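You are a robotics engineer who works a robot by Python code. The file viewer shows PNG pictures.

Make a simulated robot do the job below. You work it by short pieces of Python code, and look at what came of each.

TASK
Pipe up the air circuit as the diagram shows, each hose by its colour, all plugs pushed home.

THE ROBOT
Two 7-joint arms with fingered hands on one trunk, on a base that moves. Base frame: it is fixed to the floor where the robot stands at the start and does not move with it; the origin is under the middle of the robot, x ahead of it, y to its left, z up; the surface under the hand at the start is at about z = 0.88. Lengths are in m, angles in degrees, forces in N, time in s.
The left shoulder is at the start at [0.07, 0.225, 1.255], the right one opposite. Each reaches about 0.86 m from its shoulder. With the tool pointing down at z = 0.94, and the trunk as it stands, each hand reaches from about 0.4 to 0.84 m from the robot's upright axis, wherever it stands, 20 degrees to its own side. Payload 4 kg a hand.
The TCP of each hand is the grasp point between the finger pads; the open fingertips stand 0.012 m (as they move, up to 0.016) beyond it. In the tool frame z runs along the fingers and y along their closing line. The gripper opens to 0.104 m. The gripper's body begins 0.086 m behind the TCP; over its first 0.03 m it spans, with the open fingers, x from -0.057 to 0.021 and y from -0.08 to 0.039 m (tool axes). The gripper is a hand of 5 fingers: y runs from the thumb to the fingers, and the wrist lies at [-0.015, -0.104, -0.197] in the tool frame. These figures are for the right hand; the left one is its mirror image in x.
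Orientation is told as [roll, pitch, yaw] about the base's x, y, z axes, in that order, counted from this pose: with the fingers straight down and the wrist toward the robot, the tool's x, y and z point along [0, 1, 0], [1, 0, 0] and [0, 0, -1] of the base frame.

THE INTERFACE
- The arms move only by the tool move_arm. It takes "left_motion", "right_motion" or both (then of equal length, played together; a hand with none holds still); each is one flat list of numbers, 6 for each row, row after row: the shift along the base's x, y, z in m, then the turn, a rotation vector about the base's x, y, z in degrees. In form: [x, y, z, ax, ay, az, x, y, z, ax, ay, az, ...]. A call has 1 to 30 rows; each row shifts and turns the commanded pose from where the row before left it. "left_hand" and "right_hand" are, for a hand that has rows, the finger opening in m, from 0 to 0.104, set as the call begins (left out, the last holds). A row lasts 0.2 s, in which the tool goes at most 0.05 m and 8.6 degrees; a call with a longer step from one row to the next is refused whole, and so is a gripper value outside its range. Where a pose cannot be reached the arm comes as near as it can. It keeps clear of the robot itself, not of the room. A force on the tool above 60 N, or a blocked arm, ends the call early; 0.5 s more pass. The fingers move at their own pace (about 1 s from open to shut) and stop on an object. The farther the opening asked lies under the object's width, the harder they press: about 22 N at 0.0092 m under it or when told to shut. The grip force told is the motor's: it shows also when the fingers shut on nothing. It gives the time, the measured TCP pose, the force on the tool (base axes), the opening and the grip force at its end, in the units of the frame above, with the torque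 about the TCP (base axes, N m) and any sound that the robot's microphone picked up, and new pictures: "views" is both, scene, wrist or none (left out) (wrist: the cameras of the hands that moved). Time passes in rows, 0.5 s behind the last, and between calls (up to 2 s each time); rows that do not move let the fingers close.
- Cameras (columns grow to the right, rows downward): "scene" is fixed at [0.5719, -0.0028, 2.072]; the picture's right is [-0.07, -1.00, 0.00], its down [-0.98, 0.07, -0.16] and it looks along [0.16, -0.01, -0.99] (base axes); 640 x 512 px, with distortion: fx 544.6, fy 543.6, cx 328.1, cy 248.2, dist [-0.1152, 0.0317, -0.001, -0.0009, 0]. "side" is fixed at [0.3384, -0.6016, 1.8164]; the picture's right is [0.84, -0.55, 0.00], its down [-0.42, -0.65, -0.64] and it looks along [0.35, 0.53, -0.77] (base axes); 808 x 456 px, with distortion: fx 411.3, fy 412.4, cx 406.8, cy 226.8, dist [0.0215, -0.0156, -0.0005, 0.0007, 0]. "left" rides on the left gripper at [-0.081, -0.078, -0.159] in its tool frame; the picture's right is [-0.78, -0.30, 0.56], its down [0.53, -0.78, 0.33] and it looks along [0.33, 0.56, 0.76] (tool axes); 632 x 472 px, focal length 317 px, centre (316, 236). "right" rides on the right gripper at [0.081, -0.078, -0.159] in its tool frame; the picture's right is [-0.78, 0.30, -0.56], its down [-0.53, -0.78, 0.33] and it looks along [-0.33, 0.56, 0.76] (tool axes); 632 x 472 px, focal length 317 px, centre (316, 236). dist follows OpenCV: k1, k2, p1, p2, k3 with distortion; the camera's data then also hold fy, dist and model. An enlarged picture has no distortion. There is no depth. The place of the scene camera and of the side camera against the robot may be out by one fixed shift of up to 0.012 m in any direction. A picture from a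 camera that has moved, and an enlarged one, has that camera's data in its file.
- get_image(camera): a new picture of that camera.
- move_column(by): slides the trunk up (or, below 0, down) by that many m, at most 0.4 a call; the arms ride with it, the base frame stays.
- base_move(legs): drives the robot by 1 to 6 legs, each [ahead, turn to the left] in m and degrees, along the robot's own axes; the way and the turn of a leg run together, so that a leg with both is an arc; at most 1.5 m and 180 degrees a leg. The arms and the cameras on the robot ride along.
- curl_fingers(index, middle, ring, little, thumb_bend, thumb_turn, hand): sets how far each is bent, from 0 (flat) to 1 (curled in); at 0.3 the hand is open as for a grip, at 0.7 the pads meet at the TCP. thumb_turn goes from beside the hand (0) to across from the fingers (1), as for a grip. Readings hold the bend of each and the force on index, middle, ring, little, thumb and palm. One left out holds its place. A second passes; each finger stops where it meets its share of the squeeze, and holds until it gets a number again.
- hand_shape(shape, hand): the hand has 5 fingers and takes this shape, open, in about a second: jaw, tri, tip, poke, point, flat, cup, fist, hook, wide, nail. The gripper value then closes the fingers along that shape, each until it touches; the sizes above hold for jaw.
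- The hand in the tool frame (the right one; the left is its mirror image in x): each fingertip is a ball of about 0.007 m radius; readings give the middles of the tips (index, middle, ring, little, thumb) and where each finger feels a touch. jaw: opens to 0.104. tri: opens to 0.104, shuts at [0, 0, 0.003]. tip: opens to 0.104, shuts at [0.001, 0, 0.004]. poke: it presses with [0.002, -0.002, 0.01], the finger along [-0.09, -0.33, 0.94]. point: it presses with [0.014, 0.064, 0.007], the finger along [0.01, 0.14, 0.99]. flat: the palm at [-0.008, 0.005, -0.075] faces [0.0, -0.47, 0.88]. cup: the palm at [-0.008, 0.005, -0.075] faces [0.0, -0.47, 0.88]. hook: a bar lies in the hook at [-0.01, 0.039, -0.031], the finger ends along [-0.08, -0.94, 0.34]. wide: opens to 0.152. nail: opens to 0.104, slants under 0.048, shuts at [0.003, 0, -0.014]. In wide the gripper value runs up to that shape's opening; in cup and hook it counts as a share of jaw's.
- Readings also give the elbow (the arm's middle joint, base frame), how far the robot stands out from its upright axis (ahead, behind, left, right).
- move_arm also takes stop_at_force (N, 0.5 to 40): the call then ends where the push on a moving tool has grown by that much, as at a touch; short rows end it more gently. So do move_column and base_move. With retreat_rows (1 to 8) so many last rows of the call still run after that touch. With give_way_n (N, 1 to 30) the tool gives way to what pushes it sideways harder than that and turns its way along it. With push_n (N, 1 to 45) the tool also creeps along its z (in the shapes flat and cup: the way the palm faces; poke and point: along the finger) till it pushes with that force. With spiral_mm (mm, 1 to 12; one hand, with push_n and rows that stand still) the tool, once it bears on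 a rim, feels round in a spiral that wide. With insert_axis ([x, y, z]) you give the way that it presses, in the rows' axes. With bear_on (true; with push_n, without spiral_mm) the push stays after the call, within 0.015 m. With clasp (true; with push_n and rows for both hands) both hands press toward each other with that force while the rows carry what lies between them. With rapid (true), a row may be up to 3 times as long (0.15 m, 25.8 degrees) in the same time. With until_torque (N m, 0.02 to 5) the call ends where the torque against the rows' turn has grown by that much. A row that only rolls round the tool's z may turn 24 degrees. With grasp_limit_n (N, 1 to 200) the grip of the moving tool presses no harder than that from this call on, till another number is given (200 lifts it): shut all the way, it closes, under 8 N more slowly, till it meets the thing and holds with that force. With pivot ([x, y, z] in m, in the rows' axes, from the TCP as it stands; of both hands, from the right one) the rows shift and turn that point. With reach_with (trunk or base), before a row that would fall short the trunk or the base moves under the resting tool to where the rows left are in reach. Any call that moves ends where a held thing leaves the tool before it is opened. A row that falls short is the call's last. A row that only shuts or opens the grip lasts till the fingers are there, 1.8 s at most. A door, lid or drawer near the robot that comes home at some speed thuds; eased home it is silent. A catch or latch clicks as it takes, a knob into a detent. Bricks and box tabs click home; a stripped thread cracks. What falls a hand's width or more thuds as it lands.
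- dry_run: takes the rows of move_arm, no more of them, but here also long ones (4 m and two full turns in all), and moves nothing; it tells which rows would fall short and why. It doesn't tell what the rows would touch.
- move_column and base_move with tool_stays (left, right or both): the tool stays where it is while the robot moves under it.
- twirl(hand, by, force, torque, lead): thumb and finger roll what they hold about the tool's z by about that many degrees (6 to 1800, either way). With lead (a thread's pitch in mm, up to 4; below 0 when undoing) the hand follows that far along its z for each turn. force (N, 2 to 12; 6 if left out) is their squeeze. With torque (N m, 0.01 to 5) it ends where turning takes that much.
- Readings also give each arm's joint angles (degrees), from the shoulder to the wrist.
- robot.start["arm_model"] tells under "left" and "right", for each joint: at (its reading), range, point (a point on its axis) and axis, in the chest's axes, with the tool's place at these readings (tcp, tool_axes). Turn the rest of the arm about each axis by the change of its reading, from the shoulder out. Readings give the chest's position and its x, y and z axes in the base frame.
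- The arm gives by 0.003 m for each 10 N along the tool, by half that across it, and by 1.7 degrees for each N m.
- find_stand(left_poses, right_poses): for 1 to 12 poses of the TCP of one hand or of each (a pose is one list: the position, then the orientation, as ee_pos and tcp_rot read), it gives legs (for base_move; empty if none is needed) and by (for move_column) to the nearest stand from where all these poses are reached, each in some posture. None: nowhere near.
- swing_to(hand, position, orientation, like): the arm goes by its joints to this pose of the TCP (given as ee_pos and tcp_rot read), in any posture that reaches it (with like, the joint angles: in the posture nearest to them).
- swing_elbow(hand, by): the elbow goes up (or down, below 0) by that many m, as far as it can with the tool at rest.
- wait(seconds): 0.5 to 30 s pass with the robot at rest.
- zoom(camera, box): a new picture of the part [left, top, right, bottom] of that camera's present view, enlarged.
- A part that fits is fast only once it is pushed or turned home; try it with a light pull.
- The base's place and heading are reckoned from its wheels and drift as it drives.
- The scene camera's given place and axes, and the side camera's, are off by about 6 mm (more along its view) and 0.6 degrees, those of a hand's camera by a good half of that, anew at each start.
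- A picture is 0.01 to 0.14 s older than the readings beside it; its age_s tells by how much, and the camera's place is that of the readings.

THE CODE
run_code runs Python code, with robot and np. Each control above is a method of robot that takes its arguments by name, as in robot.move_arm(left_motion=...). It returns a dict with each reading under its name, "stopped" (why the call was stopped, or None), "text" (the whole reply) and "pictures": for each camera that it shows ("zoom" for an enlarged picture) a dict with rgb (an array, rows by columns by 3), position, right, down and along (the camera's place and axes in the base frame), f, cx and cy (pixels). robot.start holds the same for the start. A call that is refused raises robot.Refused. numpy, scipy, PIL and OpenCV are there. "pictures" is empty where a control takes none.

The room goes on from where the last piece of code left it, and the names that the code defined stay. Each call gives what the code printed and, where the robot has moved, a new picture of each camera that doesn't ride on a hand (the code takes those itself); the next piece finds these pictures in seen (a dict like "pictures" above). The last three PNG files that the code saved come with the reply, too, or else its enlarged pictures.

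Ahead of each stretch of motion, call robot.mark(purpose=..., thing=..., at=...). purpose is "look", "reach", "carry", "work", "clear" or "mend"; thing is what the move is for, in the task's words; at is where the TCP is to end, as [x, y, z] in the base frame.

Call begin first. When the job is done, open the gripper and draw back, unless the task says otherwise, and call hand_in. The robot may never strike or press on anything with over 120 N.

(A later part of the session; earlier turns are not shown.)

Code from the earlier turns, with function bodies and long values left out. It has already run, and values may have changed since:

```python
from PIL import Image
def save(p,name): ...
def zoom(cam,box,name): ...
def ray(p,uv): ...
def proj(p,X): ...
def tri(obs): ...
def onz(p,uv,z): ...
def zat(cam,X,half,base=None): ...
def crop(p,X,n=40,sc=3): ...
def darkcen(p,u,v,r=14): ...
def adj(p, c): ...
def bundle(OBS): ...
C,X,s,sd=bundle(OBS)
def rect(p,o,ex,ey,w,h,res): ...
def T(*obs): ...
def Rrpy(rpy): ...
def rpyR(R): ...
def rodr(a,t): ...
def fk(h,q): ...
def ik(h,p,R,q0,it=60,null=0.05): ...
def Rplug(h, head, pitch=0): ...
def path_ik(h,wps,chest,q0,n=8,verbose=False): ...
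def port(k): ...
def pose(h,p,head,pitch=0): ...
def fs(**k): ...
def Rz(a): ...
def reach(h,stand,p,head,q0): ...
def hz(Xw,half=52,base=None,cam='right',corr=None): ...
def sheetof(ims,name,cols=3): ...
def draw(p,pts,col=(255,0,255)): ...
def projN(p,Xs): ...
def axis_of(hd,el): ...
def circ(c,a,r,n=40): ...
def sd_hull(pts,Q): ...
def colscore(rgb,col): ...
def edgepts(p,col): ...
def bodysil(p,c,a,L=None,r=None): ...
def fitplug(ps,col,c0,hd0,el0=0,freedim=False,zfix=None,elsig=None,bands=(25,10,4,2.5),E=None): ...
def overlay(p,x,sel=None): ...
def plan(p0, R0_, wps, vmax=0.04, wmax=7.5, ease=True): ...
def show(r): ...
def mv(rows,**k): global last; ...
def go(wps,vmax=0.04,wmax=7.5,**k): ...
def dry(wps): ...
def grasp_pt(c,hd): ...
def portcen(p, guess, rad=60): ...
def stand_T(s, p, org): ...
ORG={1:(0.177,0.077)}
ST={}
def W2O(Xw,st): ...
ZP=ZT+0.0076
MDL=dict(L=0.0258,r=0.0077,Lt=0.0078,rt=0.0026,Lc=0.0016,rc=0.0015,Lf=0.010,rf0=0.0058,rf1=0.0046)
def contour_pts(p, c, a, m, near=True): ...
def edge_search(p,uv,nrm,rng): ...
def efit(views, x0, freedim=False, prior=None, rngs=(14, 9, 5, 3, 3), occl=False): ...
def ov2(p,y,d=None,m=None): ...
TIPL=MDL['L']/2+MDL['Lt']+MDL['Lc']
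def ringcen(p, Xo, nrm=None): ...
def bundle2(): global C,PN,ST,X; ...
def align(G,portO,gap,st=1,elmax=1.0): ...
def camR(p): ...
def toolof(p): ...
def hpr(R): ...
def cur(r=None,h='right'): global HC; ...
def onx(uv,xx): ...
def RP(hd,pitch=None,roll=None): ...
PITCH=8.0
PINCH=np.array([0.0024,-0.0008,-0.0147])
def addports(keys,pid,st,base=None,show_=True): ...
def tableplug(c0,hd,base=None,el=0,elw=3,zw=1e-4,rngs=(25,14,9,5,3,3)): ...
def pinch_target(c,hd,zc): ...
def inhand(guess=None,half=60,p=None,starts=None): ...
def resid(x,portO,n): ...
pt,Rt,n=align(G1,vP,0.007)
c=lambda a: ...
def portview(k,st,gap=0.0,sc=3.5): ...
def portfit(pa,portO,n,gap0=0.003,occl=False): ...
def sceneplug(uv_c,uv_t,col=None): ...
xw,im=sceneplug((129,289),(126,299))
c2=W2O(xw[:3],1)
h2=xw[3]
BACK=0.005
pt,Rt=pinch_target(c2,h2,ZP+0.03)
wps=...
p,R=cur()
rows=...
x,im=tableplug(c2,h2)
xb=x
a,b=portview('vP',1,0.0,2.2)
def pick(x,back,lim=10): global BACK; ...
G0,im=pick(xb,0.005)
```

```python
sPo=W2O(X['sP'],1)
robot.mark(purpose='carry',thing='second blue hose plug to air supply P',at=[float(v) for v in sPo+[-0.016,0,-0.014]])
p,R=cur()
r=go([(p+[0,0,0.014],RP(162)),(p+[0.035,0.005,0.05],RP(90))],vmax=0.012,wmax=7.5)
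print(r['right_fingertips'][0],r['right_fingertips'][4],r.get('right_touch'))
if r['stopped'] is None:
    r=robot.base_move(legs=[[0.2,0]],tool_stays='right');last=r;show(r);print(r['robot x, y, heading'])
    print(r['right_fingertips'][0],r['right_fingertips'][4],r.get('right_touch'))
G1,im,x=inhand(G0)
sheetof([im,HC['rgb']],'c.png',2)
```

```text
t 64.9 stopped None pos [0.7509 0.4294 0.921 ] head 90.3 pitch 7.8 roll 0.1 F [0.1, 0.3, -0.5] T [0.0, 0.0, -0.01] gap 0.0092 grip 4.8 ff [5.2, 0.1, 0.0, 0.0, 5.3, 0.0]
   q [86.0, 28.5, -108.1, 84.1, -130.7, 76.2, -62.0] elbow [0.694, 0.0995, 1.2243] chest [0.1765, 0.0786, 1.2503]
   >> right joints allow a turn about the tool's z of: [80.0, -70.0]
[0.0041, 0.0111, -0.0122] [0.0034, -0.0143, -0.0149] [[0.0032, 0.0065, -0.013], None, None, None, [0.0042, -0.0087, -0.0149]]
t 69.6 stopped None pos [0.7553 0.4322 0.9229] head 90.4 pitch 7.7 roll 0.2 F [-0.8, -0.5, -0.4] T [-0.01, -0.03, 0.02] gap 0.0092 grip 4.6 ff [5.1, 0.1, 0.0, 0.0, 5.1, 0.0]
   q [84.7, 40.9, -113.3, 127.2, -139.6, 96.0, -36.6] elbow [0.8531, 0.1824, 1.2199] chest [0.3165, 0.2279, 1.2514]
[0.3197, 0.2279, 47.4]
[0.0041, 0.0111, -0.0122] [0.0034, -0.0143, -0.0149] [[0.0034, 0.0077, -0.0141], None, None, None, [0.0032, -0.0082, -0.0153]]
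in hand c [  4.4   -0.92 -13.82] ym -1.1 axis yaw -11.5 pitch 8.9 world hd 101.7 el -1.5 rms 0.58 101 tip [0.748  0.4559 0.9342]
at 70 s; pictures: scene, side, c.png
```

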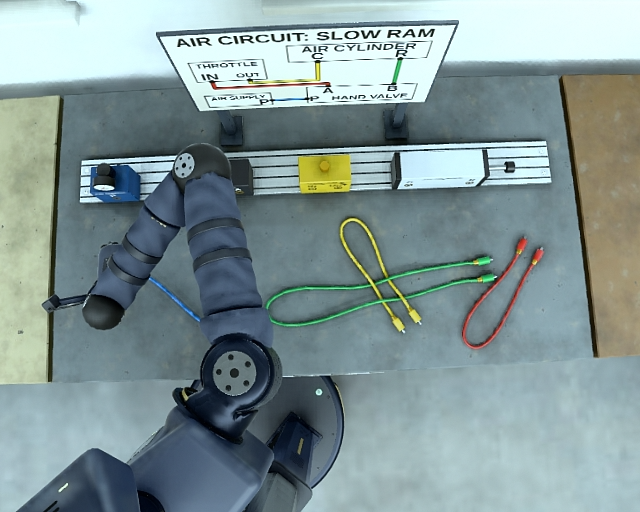

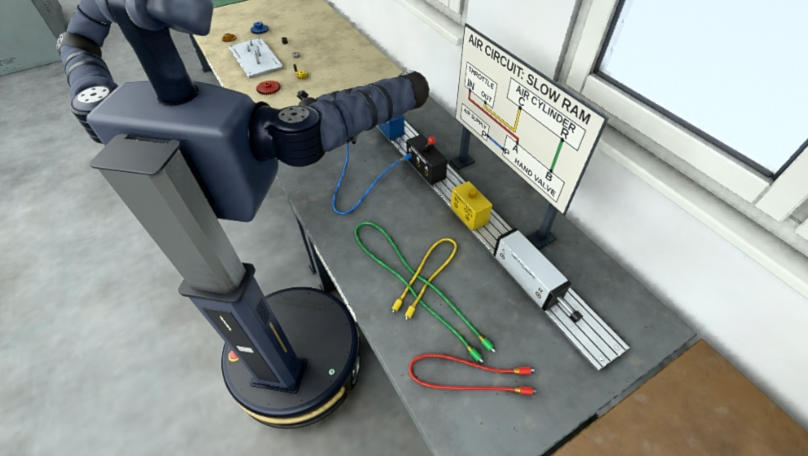

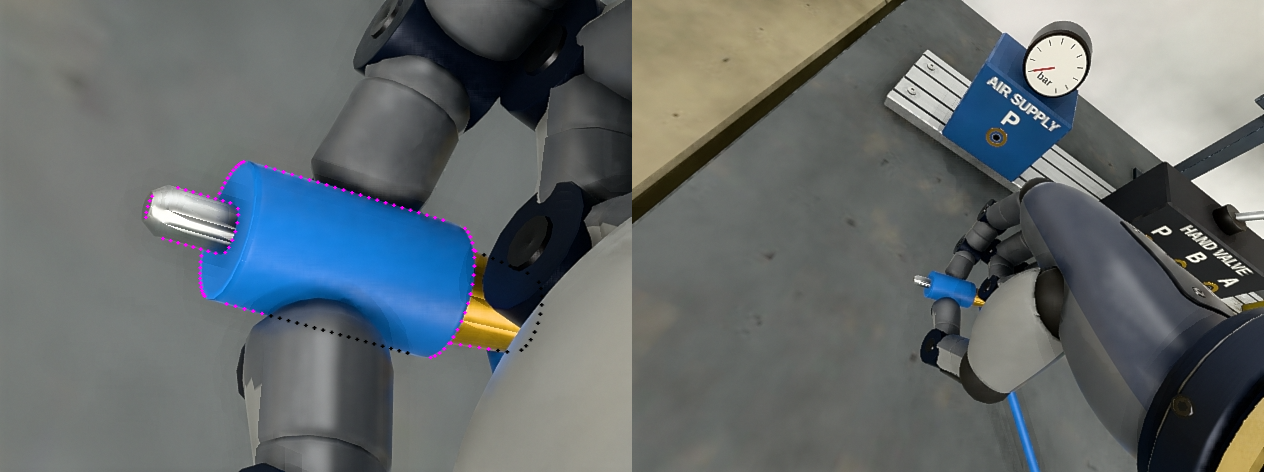

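```python
ORG[2]=(0.317,0.228);ST[2]=ST[1].copy()
ims=addports(['sP'],'p7',2)
SD=bundle2()
sPo=W2O(X['sP'],2);print(sPo)
pt,Rt,n=align(G1,sPo,0.075,st=2)
r=go([(pt,Rt)],vmax=0.02,wmax=7.5)
print(r['right_fingertips'][0],r['right_fingertips'][4],r.get('right_touch'))
tp,tR=cur()
ims+=addports(['sP'],'p8',2)
SD=bundle2();sPo=W2O(X['sP'],2);print(sPo)
G2,im,x=inhand(G1);resid(x,sPo,n)
sheetof(ims+[im,HC['rgb']],'c.png',2)
```

```text
sP [317.3 226.2] [0.79 1.24 1.01] 0.35
rms 0.43 max 2.0 right [ 1.42  0.57 -1.28] [ 0.391 -0.096  0.321] sd [0.55 0.6  0.94] [0.12  0.096 0.138]
stand 1 [-0.4051 -1.9716] -0.111
stand 2 [-2.1313 -2.4506] -0.101
  pose p6 [ 0.23 -0.05  0.1 ] [0.003 0.021 0.003]
  pose p7 [0. 0. 0.] [-0.  0.  0.]
  pose right0 [ 0.07 -0.06 -0.11] [0.031 0.001 0.025]
outliers []
[0.9073 0.4359 0.9255]
t 72.9 stopped None pos [0.81   0.4391 0.9147] head -13.3 pitch 8.2 roll -0.1 F [1.0, -0.9, 0.5] T [-0.03, -0.06, 0.02] gap 0.0099 grip 4.1 ff [5.6, 0.0, 0.0, 0.0, 5.4, 0.0]
   q [87.1, 25.4, -111.8, 79.2, -79.5, 103.8, 26.7] elbow [0.8248, 0.2642, 1.2278] chest [0.3164, 0.2277, 1.2509]
   >> right joints allow a turn about the tool's z of: [150.0, -190.0]
[0.0038, 0.0107, -0.0145] [0.0032, -0.0153, -0.0141] [[0.0026, 0.0068, -0.0141], None, None, None, [0.0034, -0.0084, -0.0138]]
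sP [313.1 226.6] [0.75 3.34 1.  ] 0.95
rms 0.42 max 1.9 right [ 1.53  0.64 -1.33] [ 0.391 -0.1    0.319] sd [0.56 0.58 0.95] [0.118 0.096 0.136]
stand 1 [-0.4297 -1.9324] -0.114
stand 2 [-2.5693 -2.2627] -0.082
  pose p7 [ 0.17 -0.02 -0.03] [0.004 0.024 0.007]
  pose p8 [0.01 0.14 0.  ] [-0.011  0.001 -0.006]
  pose right0 [ 0.07 -0.05 -0.1 ] [0.028 0.001 0.023]
outliers []
[0.9077 0.4355 0.9255]
in hand c [  4.07  -1.23 -13.82] ym -1.8 axis yaw -12.8 pitch 9.7 world hd -0.9 el -1.8 rms 0.60 89 tip [0.8303 0.4389 0.9277]
tip from port: along -77.5 left 1.0 up 2.3 | heading err 1.0 el -1.8
at 73 s; pictures: scene, side, c.png
```

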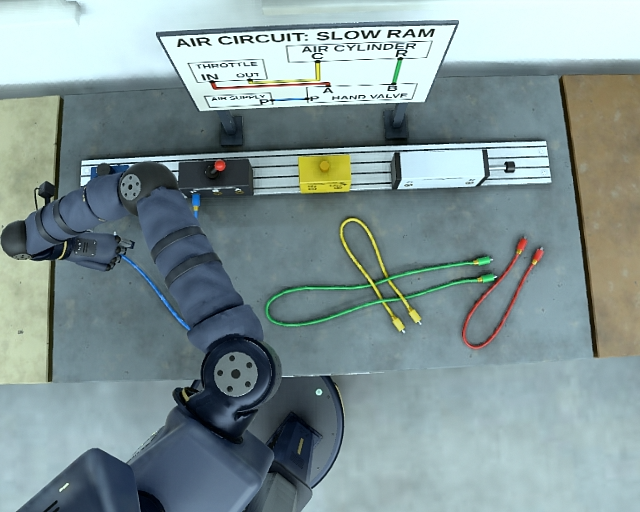

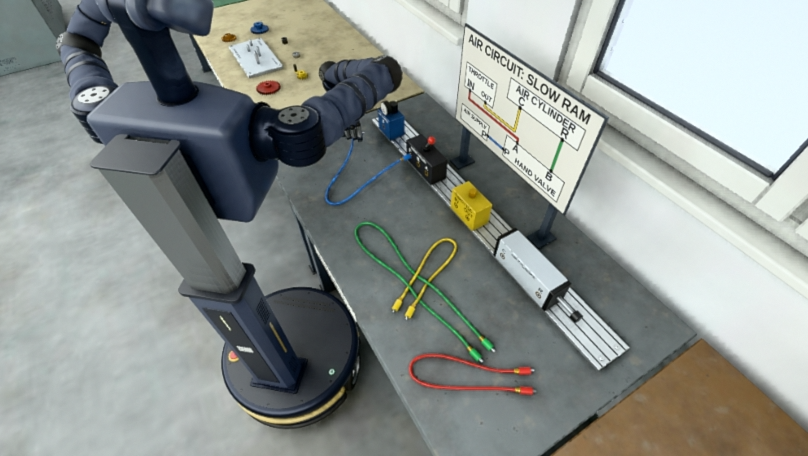

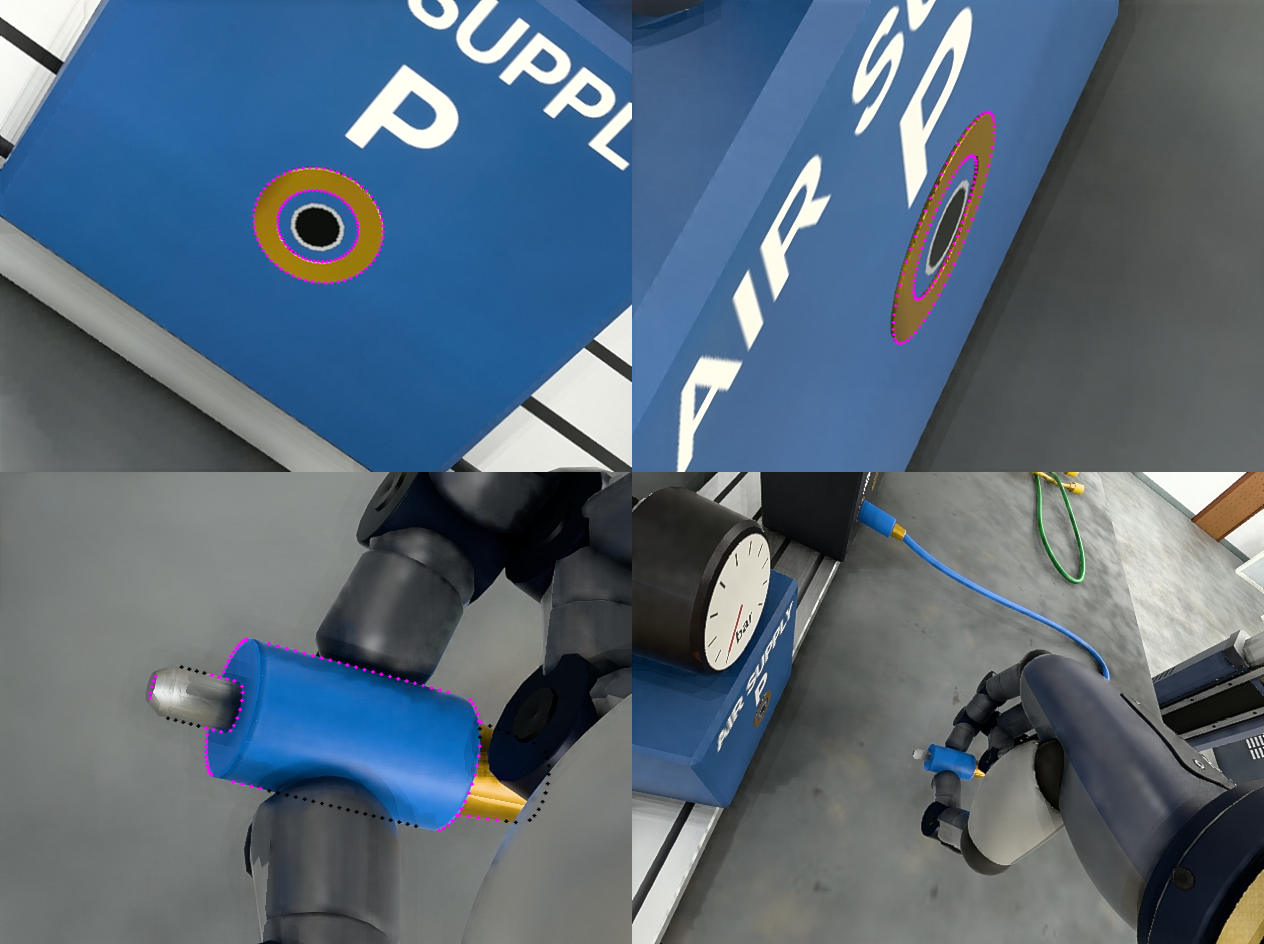

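```python
pt,Rt,n=align(G2,sPo,0.008,st=2)
r=go([(pt-n*0.02,Rt),(pt,Rt)],vmax=0.02)
print(r['right_fingertips'][0],r['right_fingertips'][4],r.get('right_touch'))
G3,im,x=inhand(G2,starts=[(0,0,0)]);d=resid(x,sPo,n);print(cur()[0]-pt,hpr(cur()[1]))
a,b=portview('sP',2,0.017,2.2)
sheetof([im,HC['rgb'],b],'c.png',3)
```

```text
t 74.2 stopped None pos [0.8795 0.4367 0.9111] head -14.3 pitch 8.9 roll -0.0 F [-0.2, 0.5, -0.5] T [-0.02, -0.03, -0.02] gap 0.0099 grip 4.0 ff [5.3, 0.1, 0.0, 0.1, 5.2, 0.0]
   q [86.8, 25.8, -113.0, 66.7, -82.8, 104.4, 14.6] elbow [0.8276, 0.2632, 1.2261] chest [0.3166, 0.2277, 1.2509]
   >> right joints allow a turn about the tool's z of: [160.0, -180.0]
[0.0038, 0.0107, -0.0145] [0.0032, -0.0153, -0.0141] [[0.0035, 0.0067, -0.0141], None, None, None, [0.0041, -0.0089, -0.015]]
in hand c [  3.82  -2.1  -15.97] ym -1.8 axis yaw -3.3 pitch 28.9 world hd -11.3 el -20.1 rms 0.78 47 tip [0.8997 0.4342 0.9202]
tip from port: along -8.0 left -1.5 up -5.3 | heading err -9.5 el -20.1
[ 0.0019  0.0007 -0.0003] [-14.4    8.8    0.11]
at 74 s; pictures: scene, side, c.png
```

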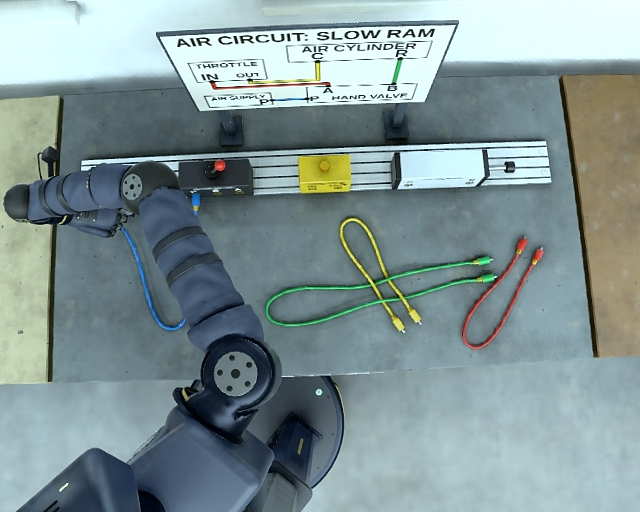

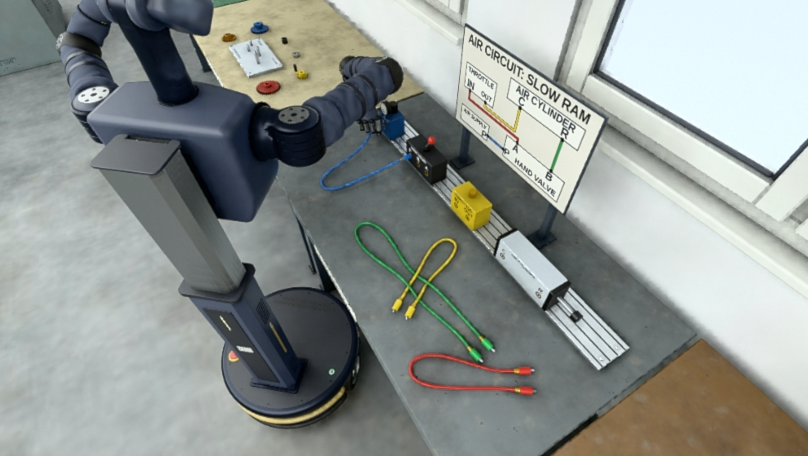

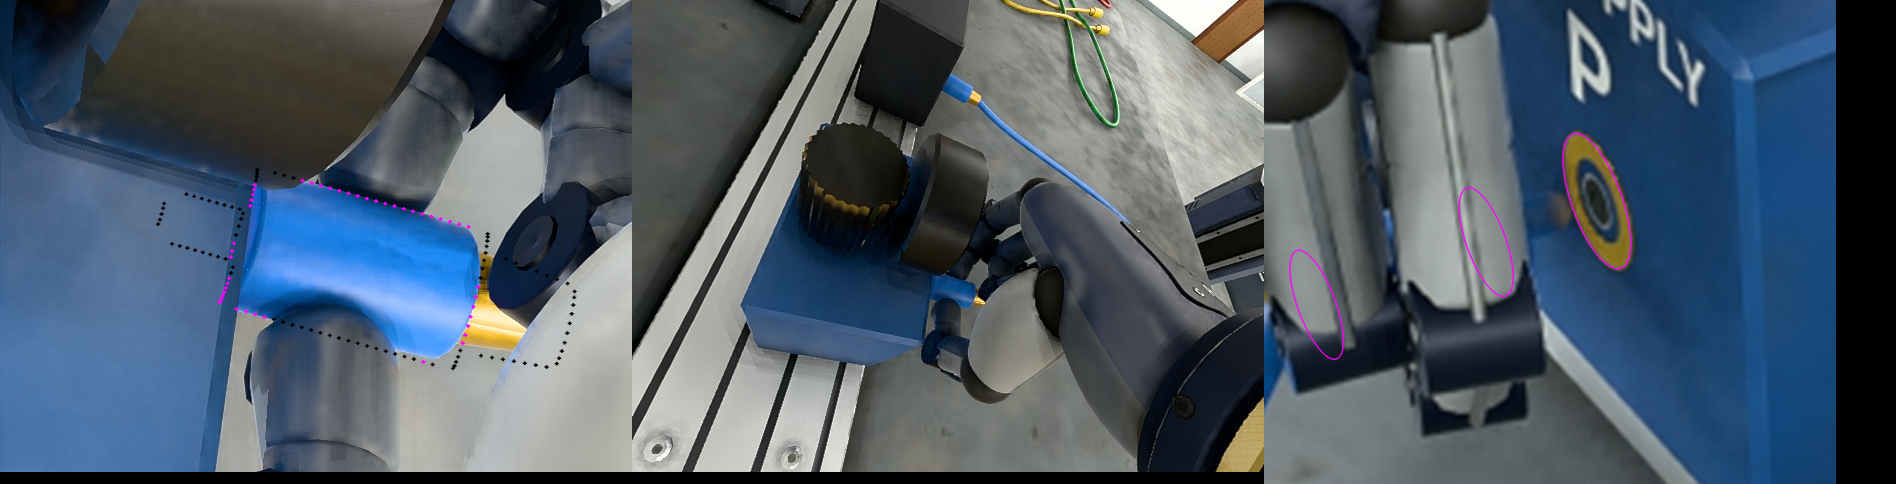

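```python
def tipnow(G,portO,n):
    tp,tR=cur();t=tp+tR@(G[0]+G[1]*TIPL)-portO;left=np.cross([0,0,1],n)
    d=np.array([t@n,t@left,t[2]]);print('tip (if unslipped) along %.1f left %.1f up %.1f'%tuple(d*1000));return d
left=np.cross([0,0,1],n)
d=tipnow(G2,sPo,n)
robot.mark(purpose='work',thing='second blue hose plug into air supply P',at=[float(v) for v in cur()[0]+n*(0.0088-d[0])])
corr=-left*d[1]-np.array([0,0,d[2]])
rows=[list(n*0.002+corr/2)+[0,0,0]]*2+[list(n*0.001)+[0,0,0]]*6+[[0]*6]*2
r=mv(rows,stop_at_force=9,grasp_limit_n=11)
print(r['right_fingertips'][0],r['right_fingertips'][4],r.get('right_mean force'))
d=tipnow(G2,sPo,n)
pz=hz(cur()[0]+cur()[1]@[0.008,0,-0.014],half=60);a,b=portview('sP',2,0.005,2.2)
sheetof([pz['rgb'],b],'c.png',2)
```

```text
tip (if unslipped) along -6.0 left 0.8 up -0.4
t 76.7 stopped None pos [0.8862 0.4354 0.9111] head -14.2 pitch 9.2 roll -0.1 F [-2.5, 1.6, 0.5] T [-0.02, -0.02, 0.03] gap 0.0094 grip 11.1 ff [9.0, 0.1, 0.0, 0.1, 10.2, 0.0]
   q [86.6, 25.7, -113.2, 65.2, -83.2, 104.3, 13.2] elbow [0.8253, 0.2637, 1.2262] chest [0.3158, 0.2279, 1.251]
   >> right joints allow a turn about the tool's z of: [160.0, -180.0]
[0.0025, 0.0107, -0.0144] [0.0025, -0.014, -0.0156] [-2.91, 0.91, 0.04]
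tip (if unslipped) along 1.5 left 1.2 up -1.2
at 77 s; pictures: scene, side, c.png
```

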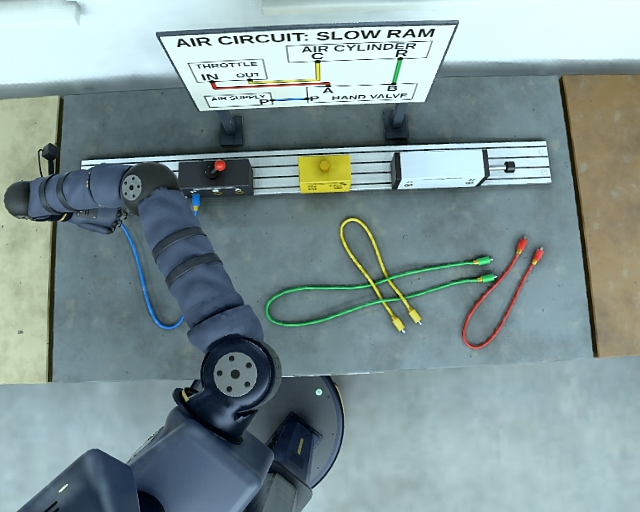

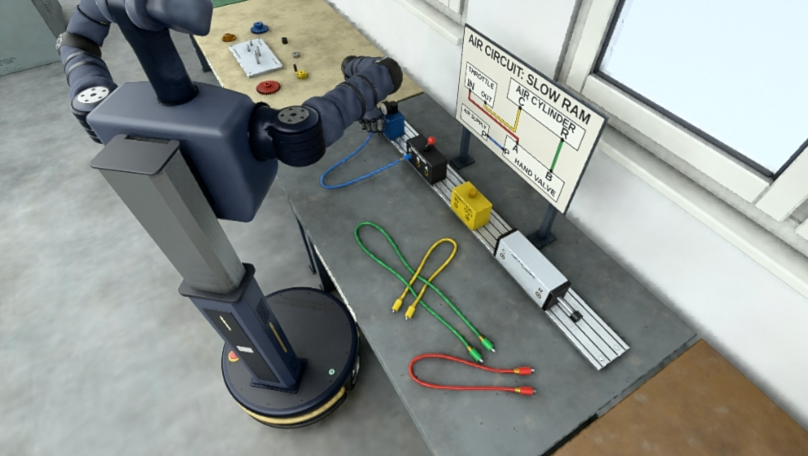

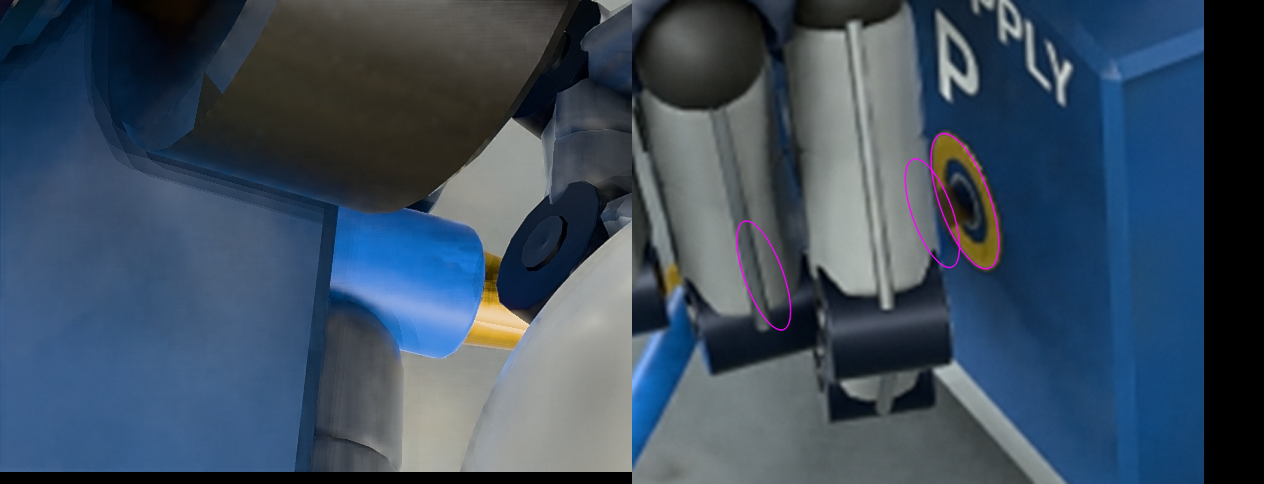

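```python
rows=[list(n*0.0005+[0,0,0.0006])+[0,0,0]]*2+[list(n*0.001)+[0,0,0]]*5+[[0]*6]*2
r=mv(rows,stop_at_force=10)
print(r['right_fingertips'][0],r['right_fingertips'][4],r.get('right_mean force'),r.get('right_touch'))
d=tipnow(G2,sPo,n)
pz=hz(cur()[0]+cur()[1]@[0.008,0,-0.014],half=60);a,b=portview('sP',2,0.005,2.2)
sheetof([pz['rgb'],b],'c.png',2)
```

```text
t 78.7 stopped None pos [0.8905 0.4356 0.913 ] head -14.1 pitch 9.0 roll 0.0 F [-8.8, 1.0, -1.0] T [-0.01, -0.16, -0.01] gap 0.0094 grip 10.5 ff [10.8, 0.0, 0.0, 0.1, 11.0, 0.0]
   q [86.6, 25.5, -113.2, 64.0, -83.3, 104.4, 11.9] elbow [0.8284, 0.2655, 1.2256] chest [0.315, 0.228, 1.2512]
   >> right joints allow a turn about the tool's z of: [160.0, -180.0]
[0.0043, 0.0108, -0.014] [0.0021, -0.0132, -0.0163] [-8.76, 0.07, 0.02] [[0.0033, 0.0072, -0.0146], None, None, None, [0.003, -0.0075, -0.0146]]
tip (if unslipped) along 5.2 left 1.1 up 1.0
at 79 s; pictures: scene, side, c.png
```

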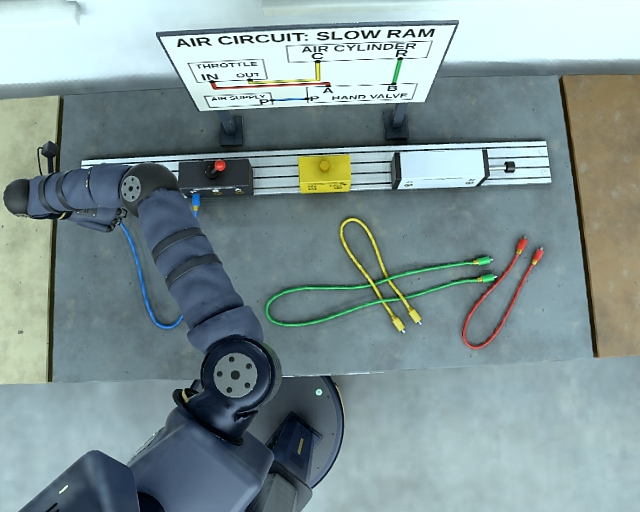

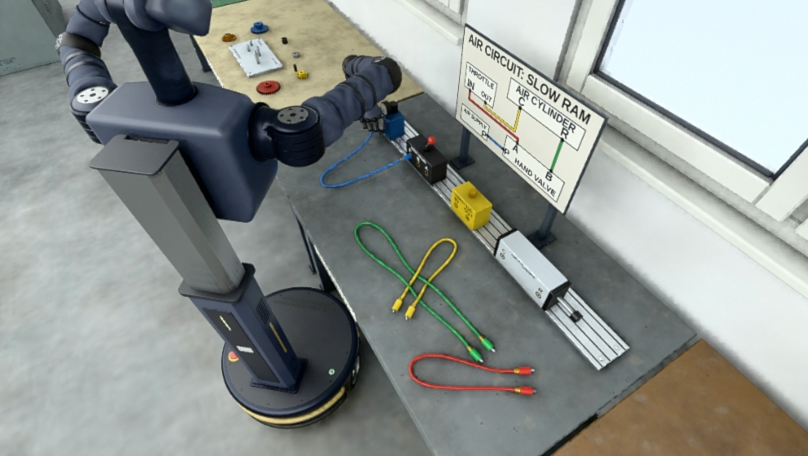

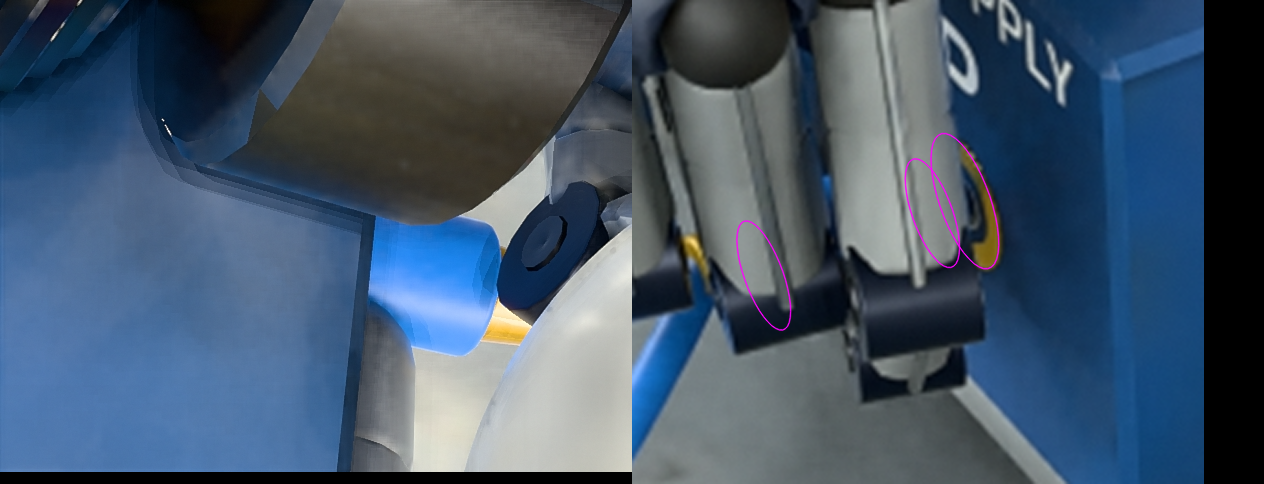

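```python
rows=[[0]*6]+[list(n*0.001)+[0,0,0]]*4+[[0]*6]*2
r=mv(rows,stop_at_force=8,grasp_limit_n=14)
print(r['right_fingertips'][0],r['right_fingertips'][4],r.get('right_mean force'),r.get('right_touch'))
d=tipnow(G2,sPo,n)
pz=hz(cur()[0]+cur()[1]@[0.008,0,-0.014],half=60);a,b=portview('sP',2,0.005,2.2)
sheetof([pz['rgb'],b],'c.png',2)
```

```text
t 80.3 stopped None pos [0.8928 0.4364 0.9132] head -14.1 pitch 9.0 roll 0.0 F [-12.2, 1.3, -2.0] T [-0.02, -0.15, 0.04] gap 0.0087 grip 13.9 ff [11.7, 0.0, 0.0, 0.1, 12.3, 0.0]
   q [86.7, 25.6, -113.2, 63.7, -83.4, 104.4, 11.5] elbow [0.8284, 0.2655, 1.2256] chest [0.3145, 0.2281, 1.2512]
   >> right joints allow a turn about the tool's z of: [160.0, -180.0]
[0.0052, 0.0103, -0.0135] [0.0008, -0.0133, -0.0158] [-11.61, 0.83, -1.28] [[0.0038, 0.0066, -0.0139], None, None, None, [0.0024, -0.0077, -0.0153]]
tip (if unslipped) along 8.1 left 0.6 up 2.1
at 80 s; pictures: scene, side, c.png
```

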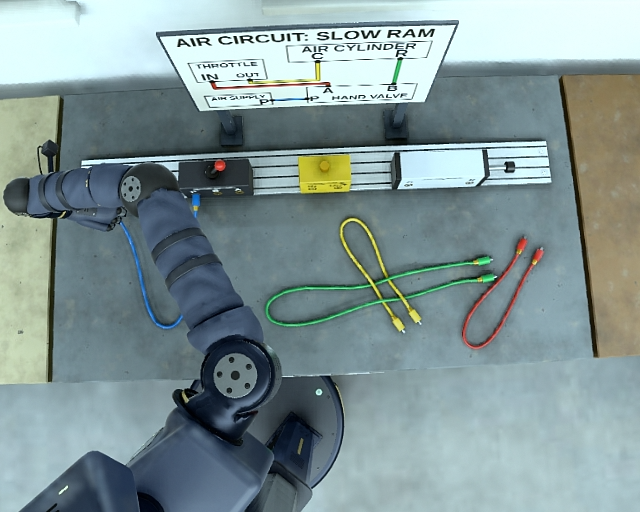

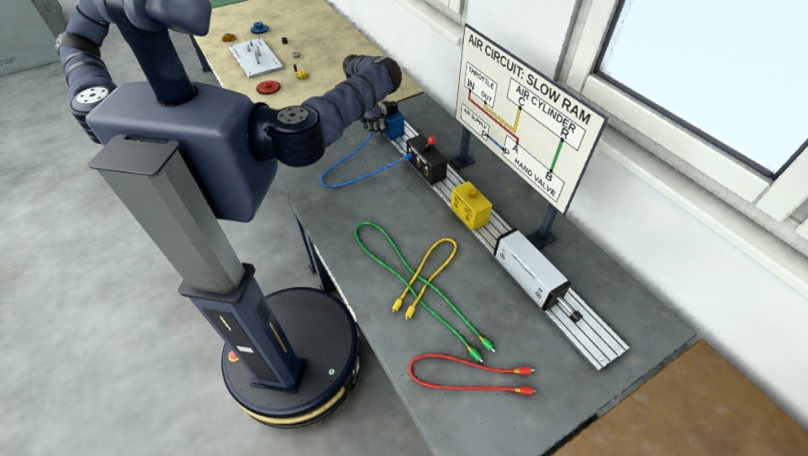

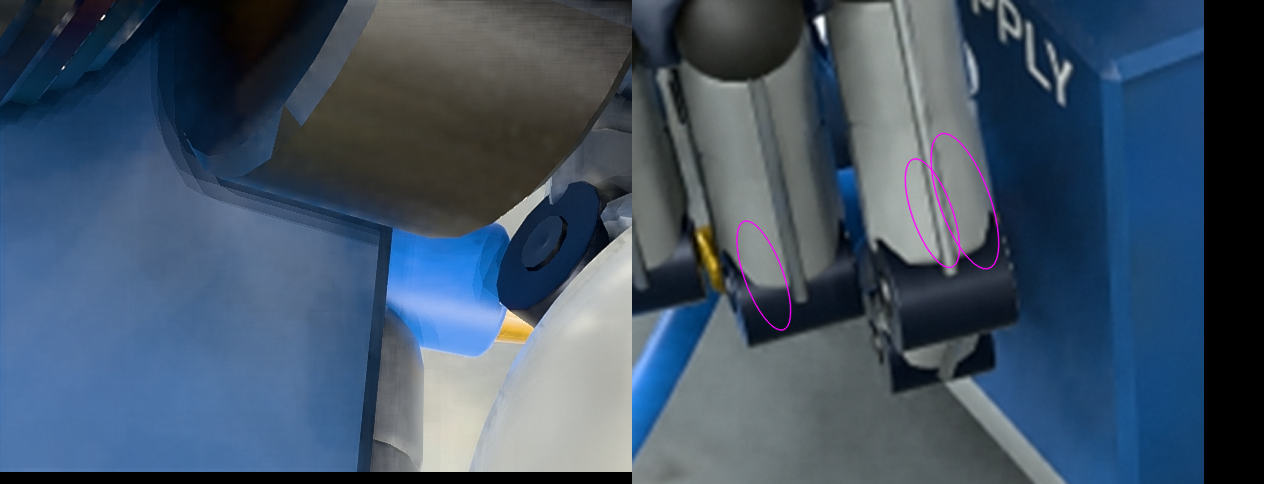

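```python
rows=[list(n*0.001+[0,0,-0.0003])+[0,0,0]]*4+[[0]*6]*2
r=mv(rows,stop_at_force=8,grasp_limit_n=15)
print(r['right_fingertips'][0],r['right_fingertips'][4],r.get('right_mean force'),r.get('right_touch'))
d=tipnow(G2,sPo,n)
pz=hz(cur()[0]+cur()[1]@[0.008,0,-0.014],half=60);a,b=portview('sP',2,0.0,2.2)
sheetof([pz['rgb'],b],'c.png',2)
```

```text
t 81.7 stopped None pos [0.8959 0.4375 0.9118] head -14.0 pitch 9.0 roll 0.0 F [-14.2, 0.1, 0.5] T [-0.01, -0.21, 0.06] gap 0.009 grip 15.3 ff [14.1, 0.0, 0.0, 0.1, 12.9, 0.1]
   q [86.4, 25.2, -113.3, 62.4, -83.6, 104.4, 10.6] elbow [0.8266, 0.269, 1.2243] chest [0.3136, 0.228, 1.2507]
   >> right joints allow a turn about the tool's z of: [160.0, -180.0]
[0.003, 0.0115, -0.0141] [0.0018, -0.013, -0.0157] [-14.37, -0.09, 1.31] [[0.0035, 0.0068, -0.0137], None, None, None, [0.0029, -0.0077, -0.0154]]
tip (if unslipped) along 10.3 left 0.7 up 0.4
at 82 s; pictures: scene, side, c.png
```

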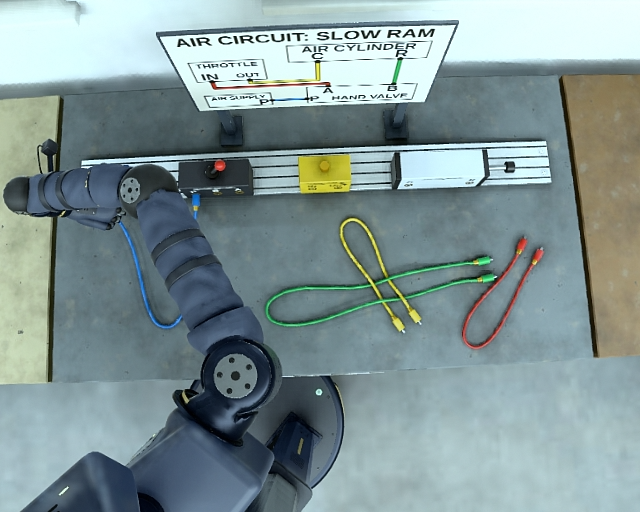

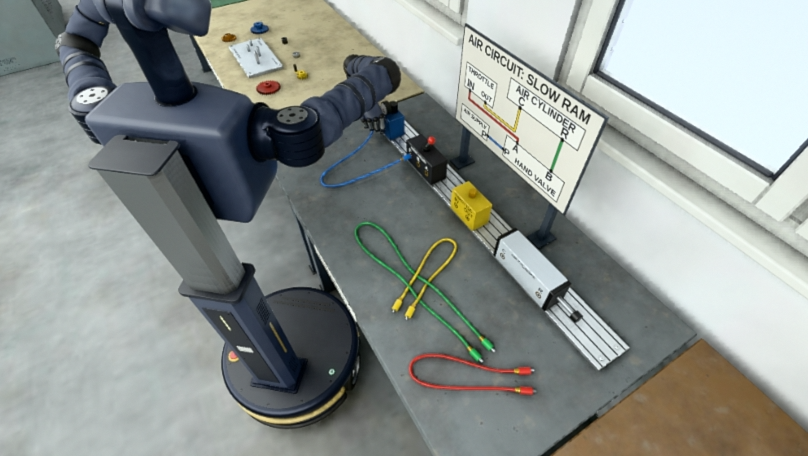

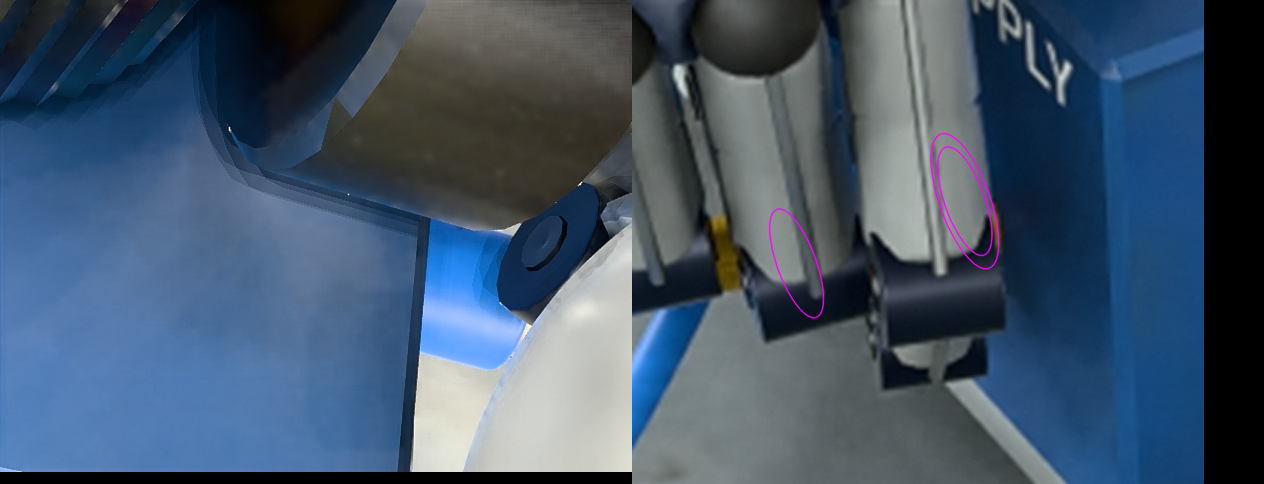

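```python
def collar_pose(portO,n,gap=0.005,dh=-5,sag=0.002):
    R=RP(np.degrees(np.arctan2(n[1],n[0]))+dh);return portO-n*(gap+MDL['L']+0.0068)-[0,0,sag]-R@PINCH,R
robot.mark(purpose='work',thing='second blue hose plug into air supply P',at=[float(v) for v in collar_pose(sPo,n,0)[0]])
r=mv([list(-n*0.003)+[0,0,0]]*2,grasp_limit_n=8)
pt,Rt=collar_pose(sPo,n)
p,R=cur()
r=mv(np.vstack([np.zeros((2,6)),plan(p,R,[(pt,Rt)],vmax=0.012)]),right_hand=0.022)
tp,tR=cur();print(tp-pt)
pz=hz(tp+tR@[0.018,0,-0.014],half=60,base=HC)
x,im=portfit(adj(pz,C['right']),sPo,n,0.005)
print('rear in tool',tR.T@(x[:3]-axis_of(x[3],x[4])*MDL['L']/2-tp)*1000)
a,b=portview('sP',2,0.005,2.2)
sheetof([im,b],'c.png',2)
```

```text
t 82.6 stopped None pos [0.8953 0.4371 0.9126] head -14.1 pitch 9.1 roll -0.1 F [-6.0, 1.3, 1.5] T [-0.01, -0.07, 0.07] gap 0.009 grip 8.1 ff [9.3, 0.0, 0.0, 0.0, 10.8, 0.0]
   q [86.5, 25.4, -113.2, 63.2, -83.6, 104.4, 11.4] elbow [0.8269, 0.2647, 1.2258] chest [0.3137, 0.228, 1.2505]
   >> right joints allow a turn about the tool's z of: [160.0, -180.0]
t 85.0 stopped None pos [0.8745 0.4334 0.907 ] head -6.9 pitch 8.1 roll -0.1 F [-0.7, 0.6, 0.1] T [0.04, 0.0, -0.01] gap 0.0227 grip 0.0 ff [0.1, 0.0, 0.0, 0.1, 0.1, 0.0]
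   q [87.0, 26.6, -113.8, 71.1, -85.8, 103.1, 11.0] elbow [0.8296, 0.2575, 1.226] chest [0.3157, 0.2287, 1.2514]
   >> right joints allow a turn about the tool's z of: [160.0, -180.0]
[ 0.0038 -0.0012 -0.0029]
tip from port: along 4.4 left 1.2 up -0.1 | heading err 0.1 el 1.9
gap 4.4 mm rms 0.55 80
rear in tool [  6.32    -3.27   -17.8414]
at 85 s; pictures: scene, side, c.png
```

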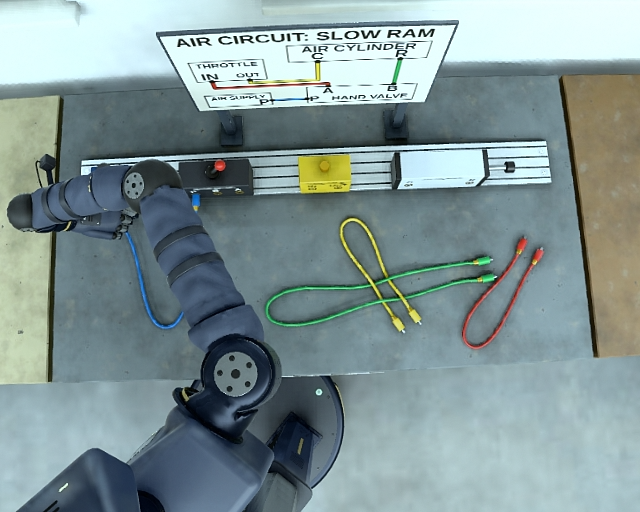

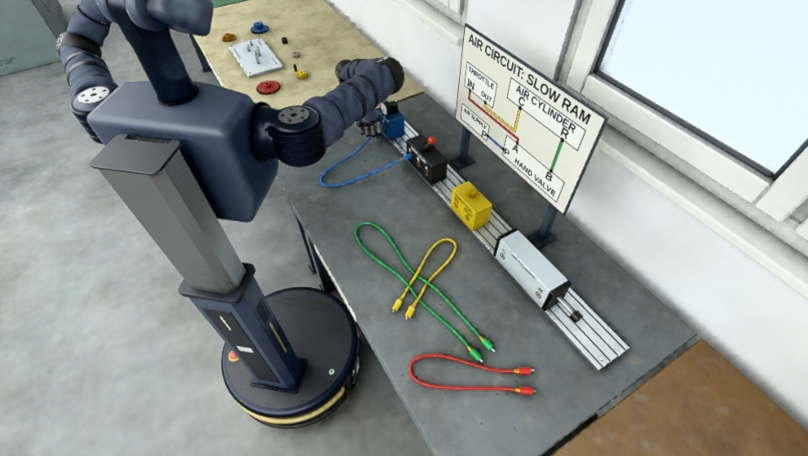

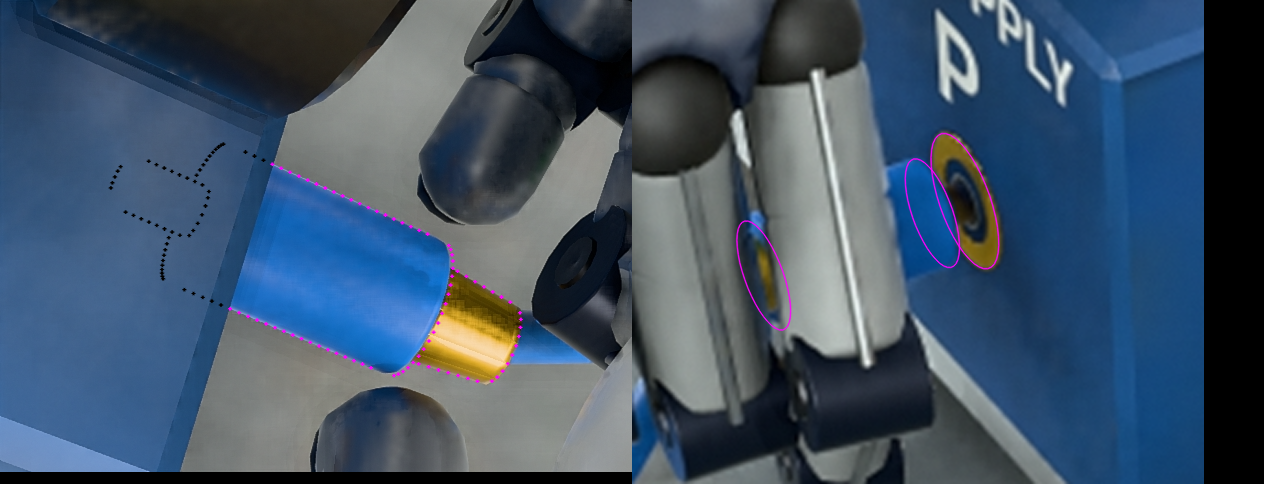

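```python
rear=tR.T@(x[:3]-axis_of(x[3],x[4])*MDL['L']/2-tp)
dv=tR@(rear-np.array([0.0095,-0.0015,-0.0142]));print(dv)
r=mv([list(dv)+[0,0,0]])
r=mv([[0]*6]*3,right_hand=0.0,grasp_limit_n=9)
print(r['right_fingertips'][0],r['right_fingertips'][4],r.get('right_mean force'),r.get('right_touch'))
p1,_=cur()
rows=[list(n*0.0015)+[0,0,0]]*8+[[0]*6]*2
r=mv(rows,stop_at_force=25)
print(r['right_fingertips'][0],r['right_fingertips'][4],r.get('right_mean force'),r.get('right_touch'))
print('advance',(cur()[0]-p1)@n)
pz=hz(cur()[0]+cur()[1]@[0.018,0,-0.014],half=60);a,b=portview('sP',2,0.0,2.2)
sheetof([pz['rgb'],b],'c.png',2)
```

```text
[-0.0034  0.0022  0.0032]
t 85.5 stopped None pos [0.8705 0.4372 0.909 ] head -6.9 pitch 8.1 roll -0.1 F [-1.0, -0.2, -0.6] T [0.0, 0.0, 0.03] gap 0.0226 grip 0.1 ff [0.0, 0.1, 0.0, 0.0, 0.1, 0.0]
   q [87.2, 26.2, -113.6, 71.3, -85.5, 103.5, 11.4] elbow [0.8288, 0.2627, 1.2298] chest [0.3155, 0.2287, 1.2514]
   >> right joints allow a turn about the tool's z of: [160.0, -180.0]
t 87.5 stopped None pos [0.8703 0.437  0.9089] head -7.0 pitch 8.1 roll -0.1 F [-2.1, -0.6, 0.0] T [0.02, -0.01, -0.01] gap 0.0045 grip 8.3 ff [8.2, 0.0, 0.0, 0.1, 7.6, 0.0]
   q [87.2, 26.3, -113.6, 71.3, -85.4, 103.5, 11.4] elbow [0.8277, 0.2618, 1.2286] chest [0.3154, 0.2286, 1.2514]
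   >> right joints allow a turn about the tool's z of: [160.0, -180.0]
[0.0047, 0.0084, -0.0142] [0.0031, -0.0114, -0.0159] [-0.79, -0.21, 0.07] [[0.0055, 0.0038, -0.0158], None, None, None, [0.004, -0.0058, -0.016]]
t 89.7 stopped None pos [0.8739 0.4368 0.9106] head -6.9 pitch 8.1 roll -0.1 F [-15.9, -1.0, 0.1] T [0.01, -0.22, -0.06] gap 0.005 grip 9.0 ff [15.2, 0.1, 0.2, 0.0, 6.9, 0.1]
   q [87.2, 26.2, -113.7, 70.2, -85.6, 103.5, 10.2] elbow [0.8297, 0.2601, 1.2255] chest [0.314, 0.2277, 1.2506]
   >> right joints allow a turn about the tool's z of: [160.0, -180.0]
[0.0047, 0.0084, -0.0142] [0.0014, -0.0113, -0.0159] [-15.49, -1.44, 0.21] [[0.007, 0.0053, -0.0136], None, None, None, [0.003, -0.007, -0.0169]]
advance 0.0016989776884535868
at 90 s; pictures: scene, side, c.png
```

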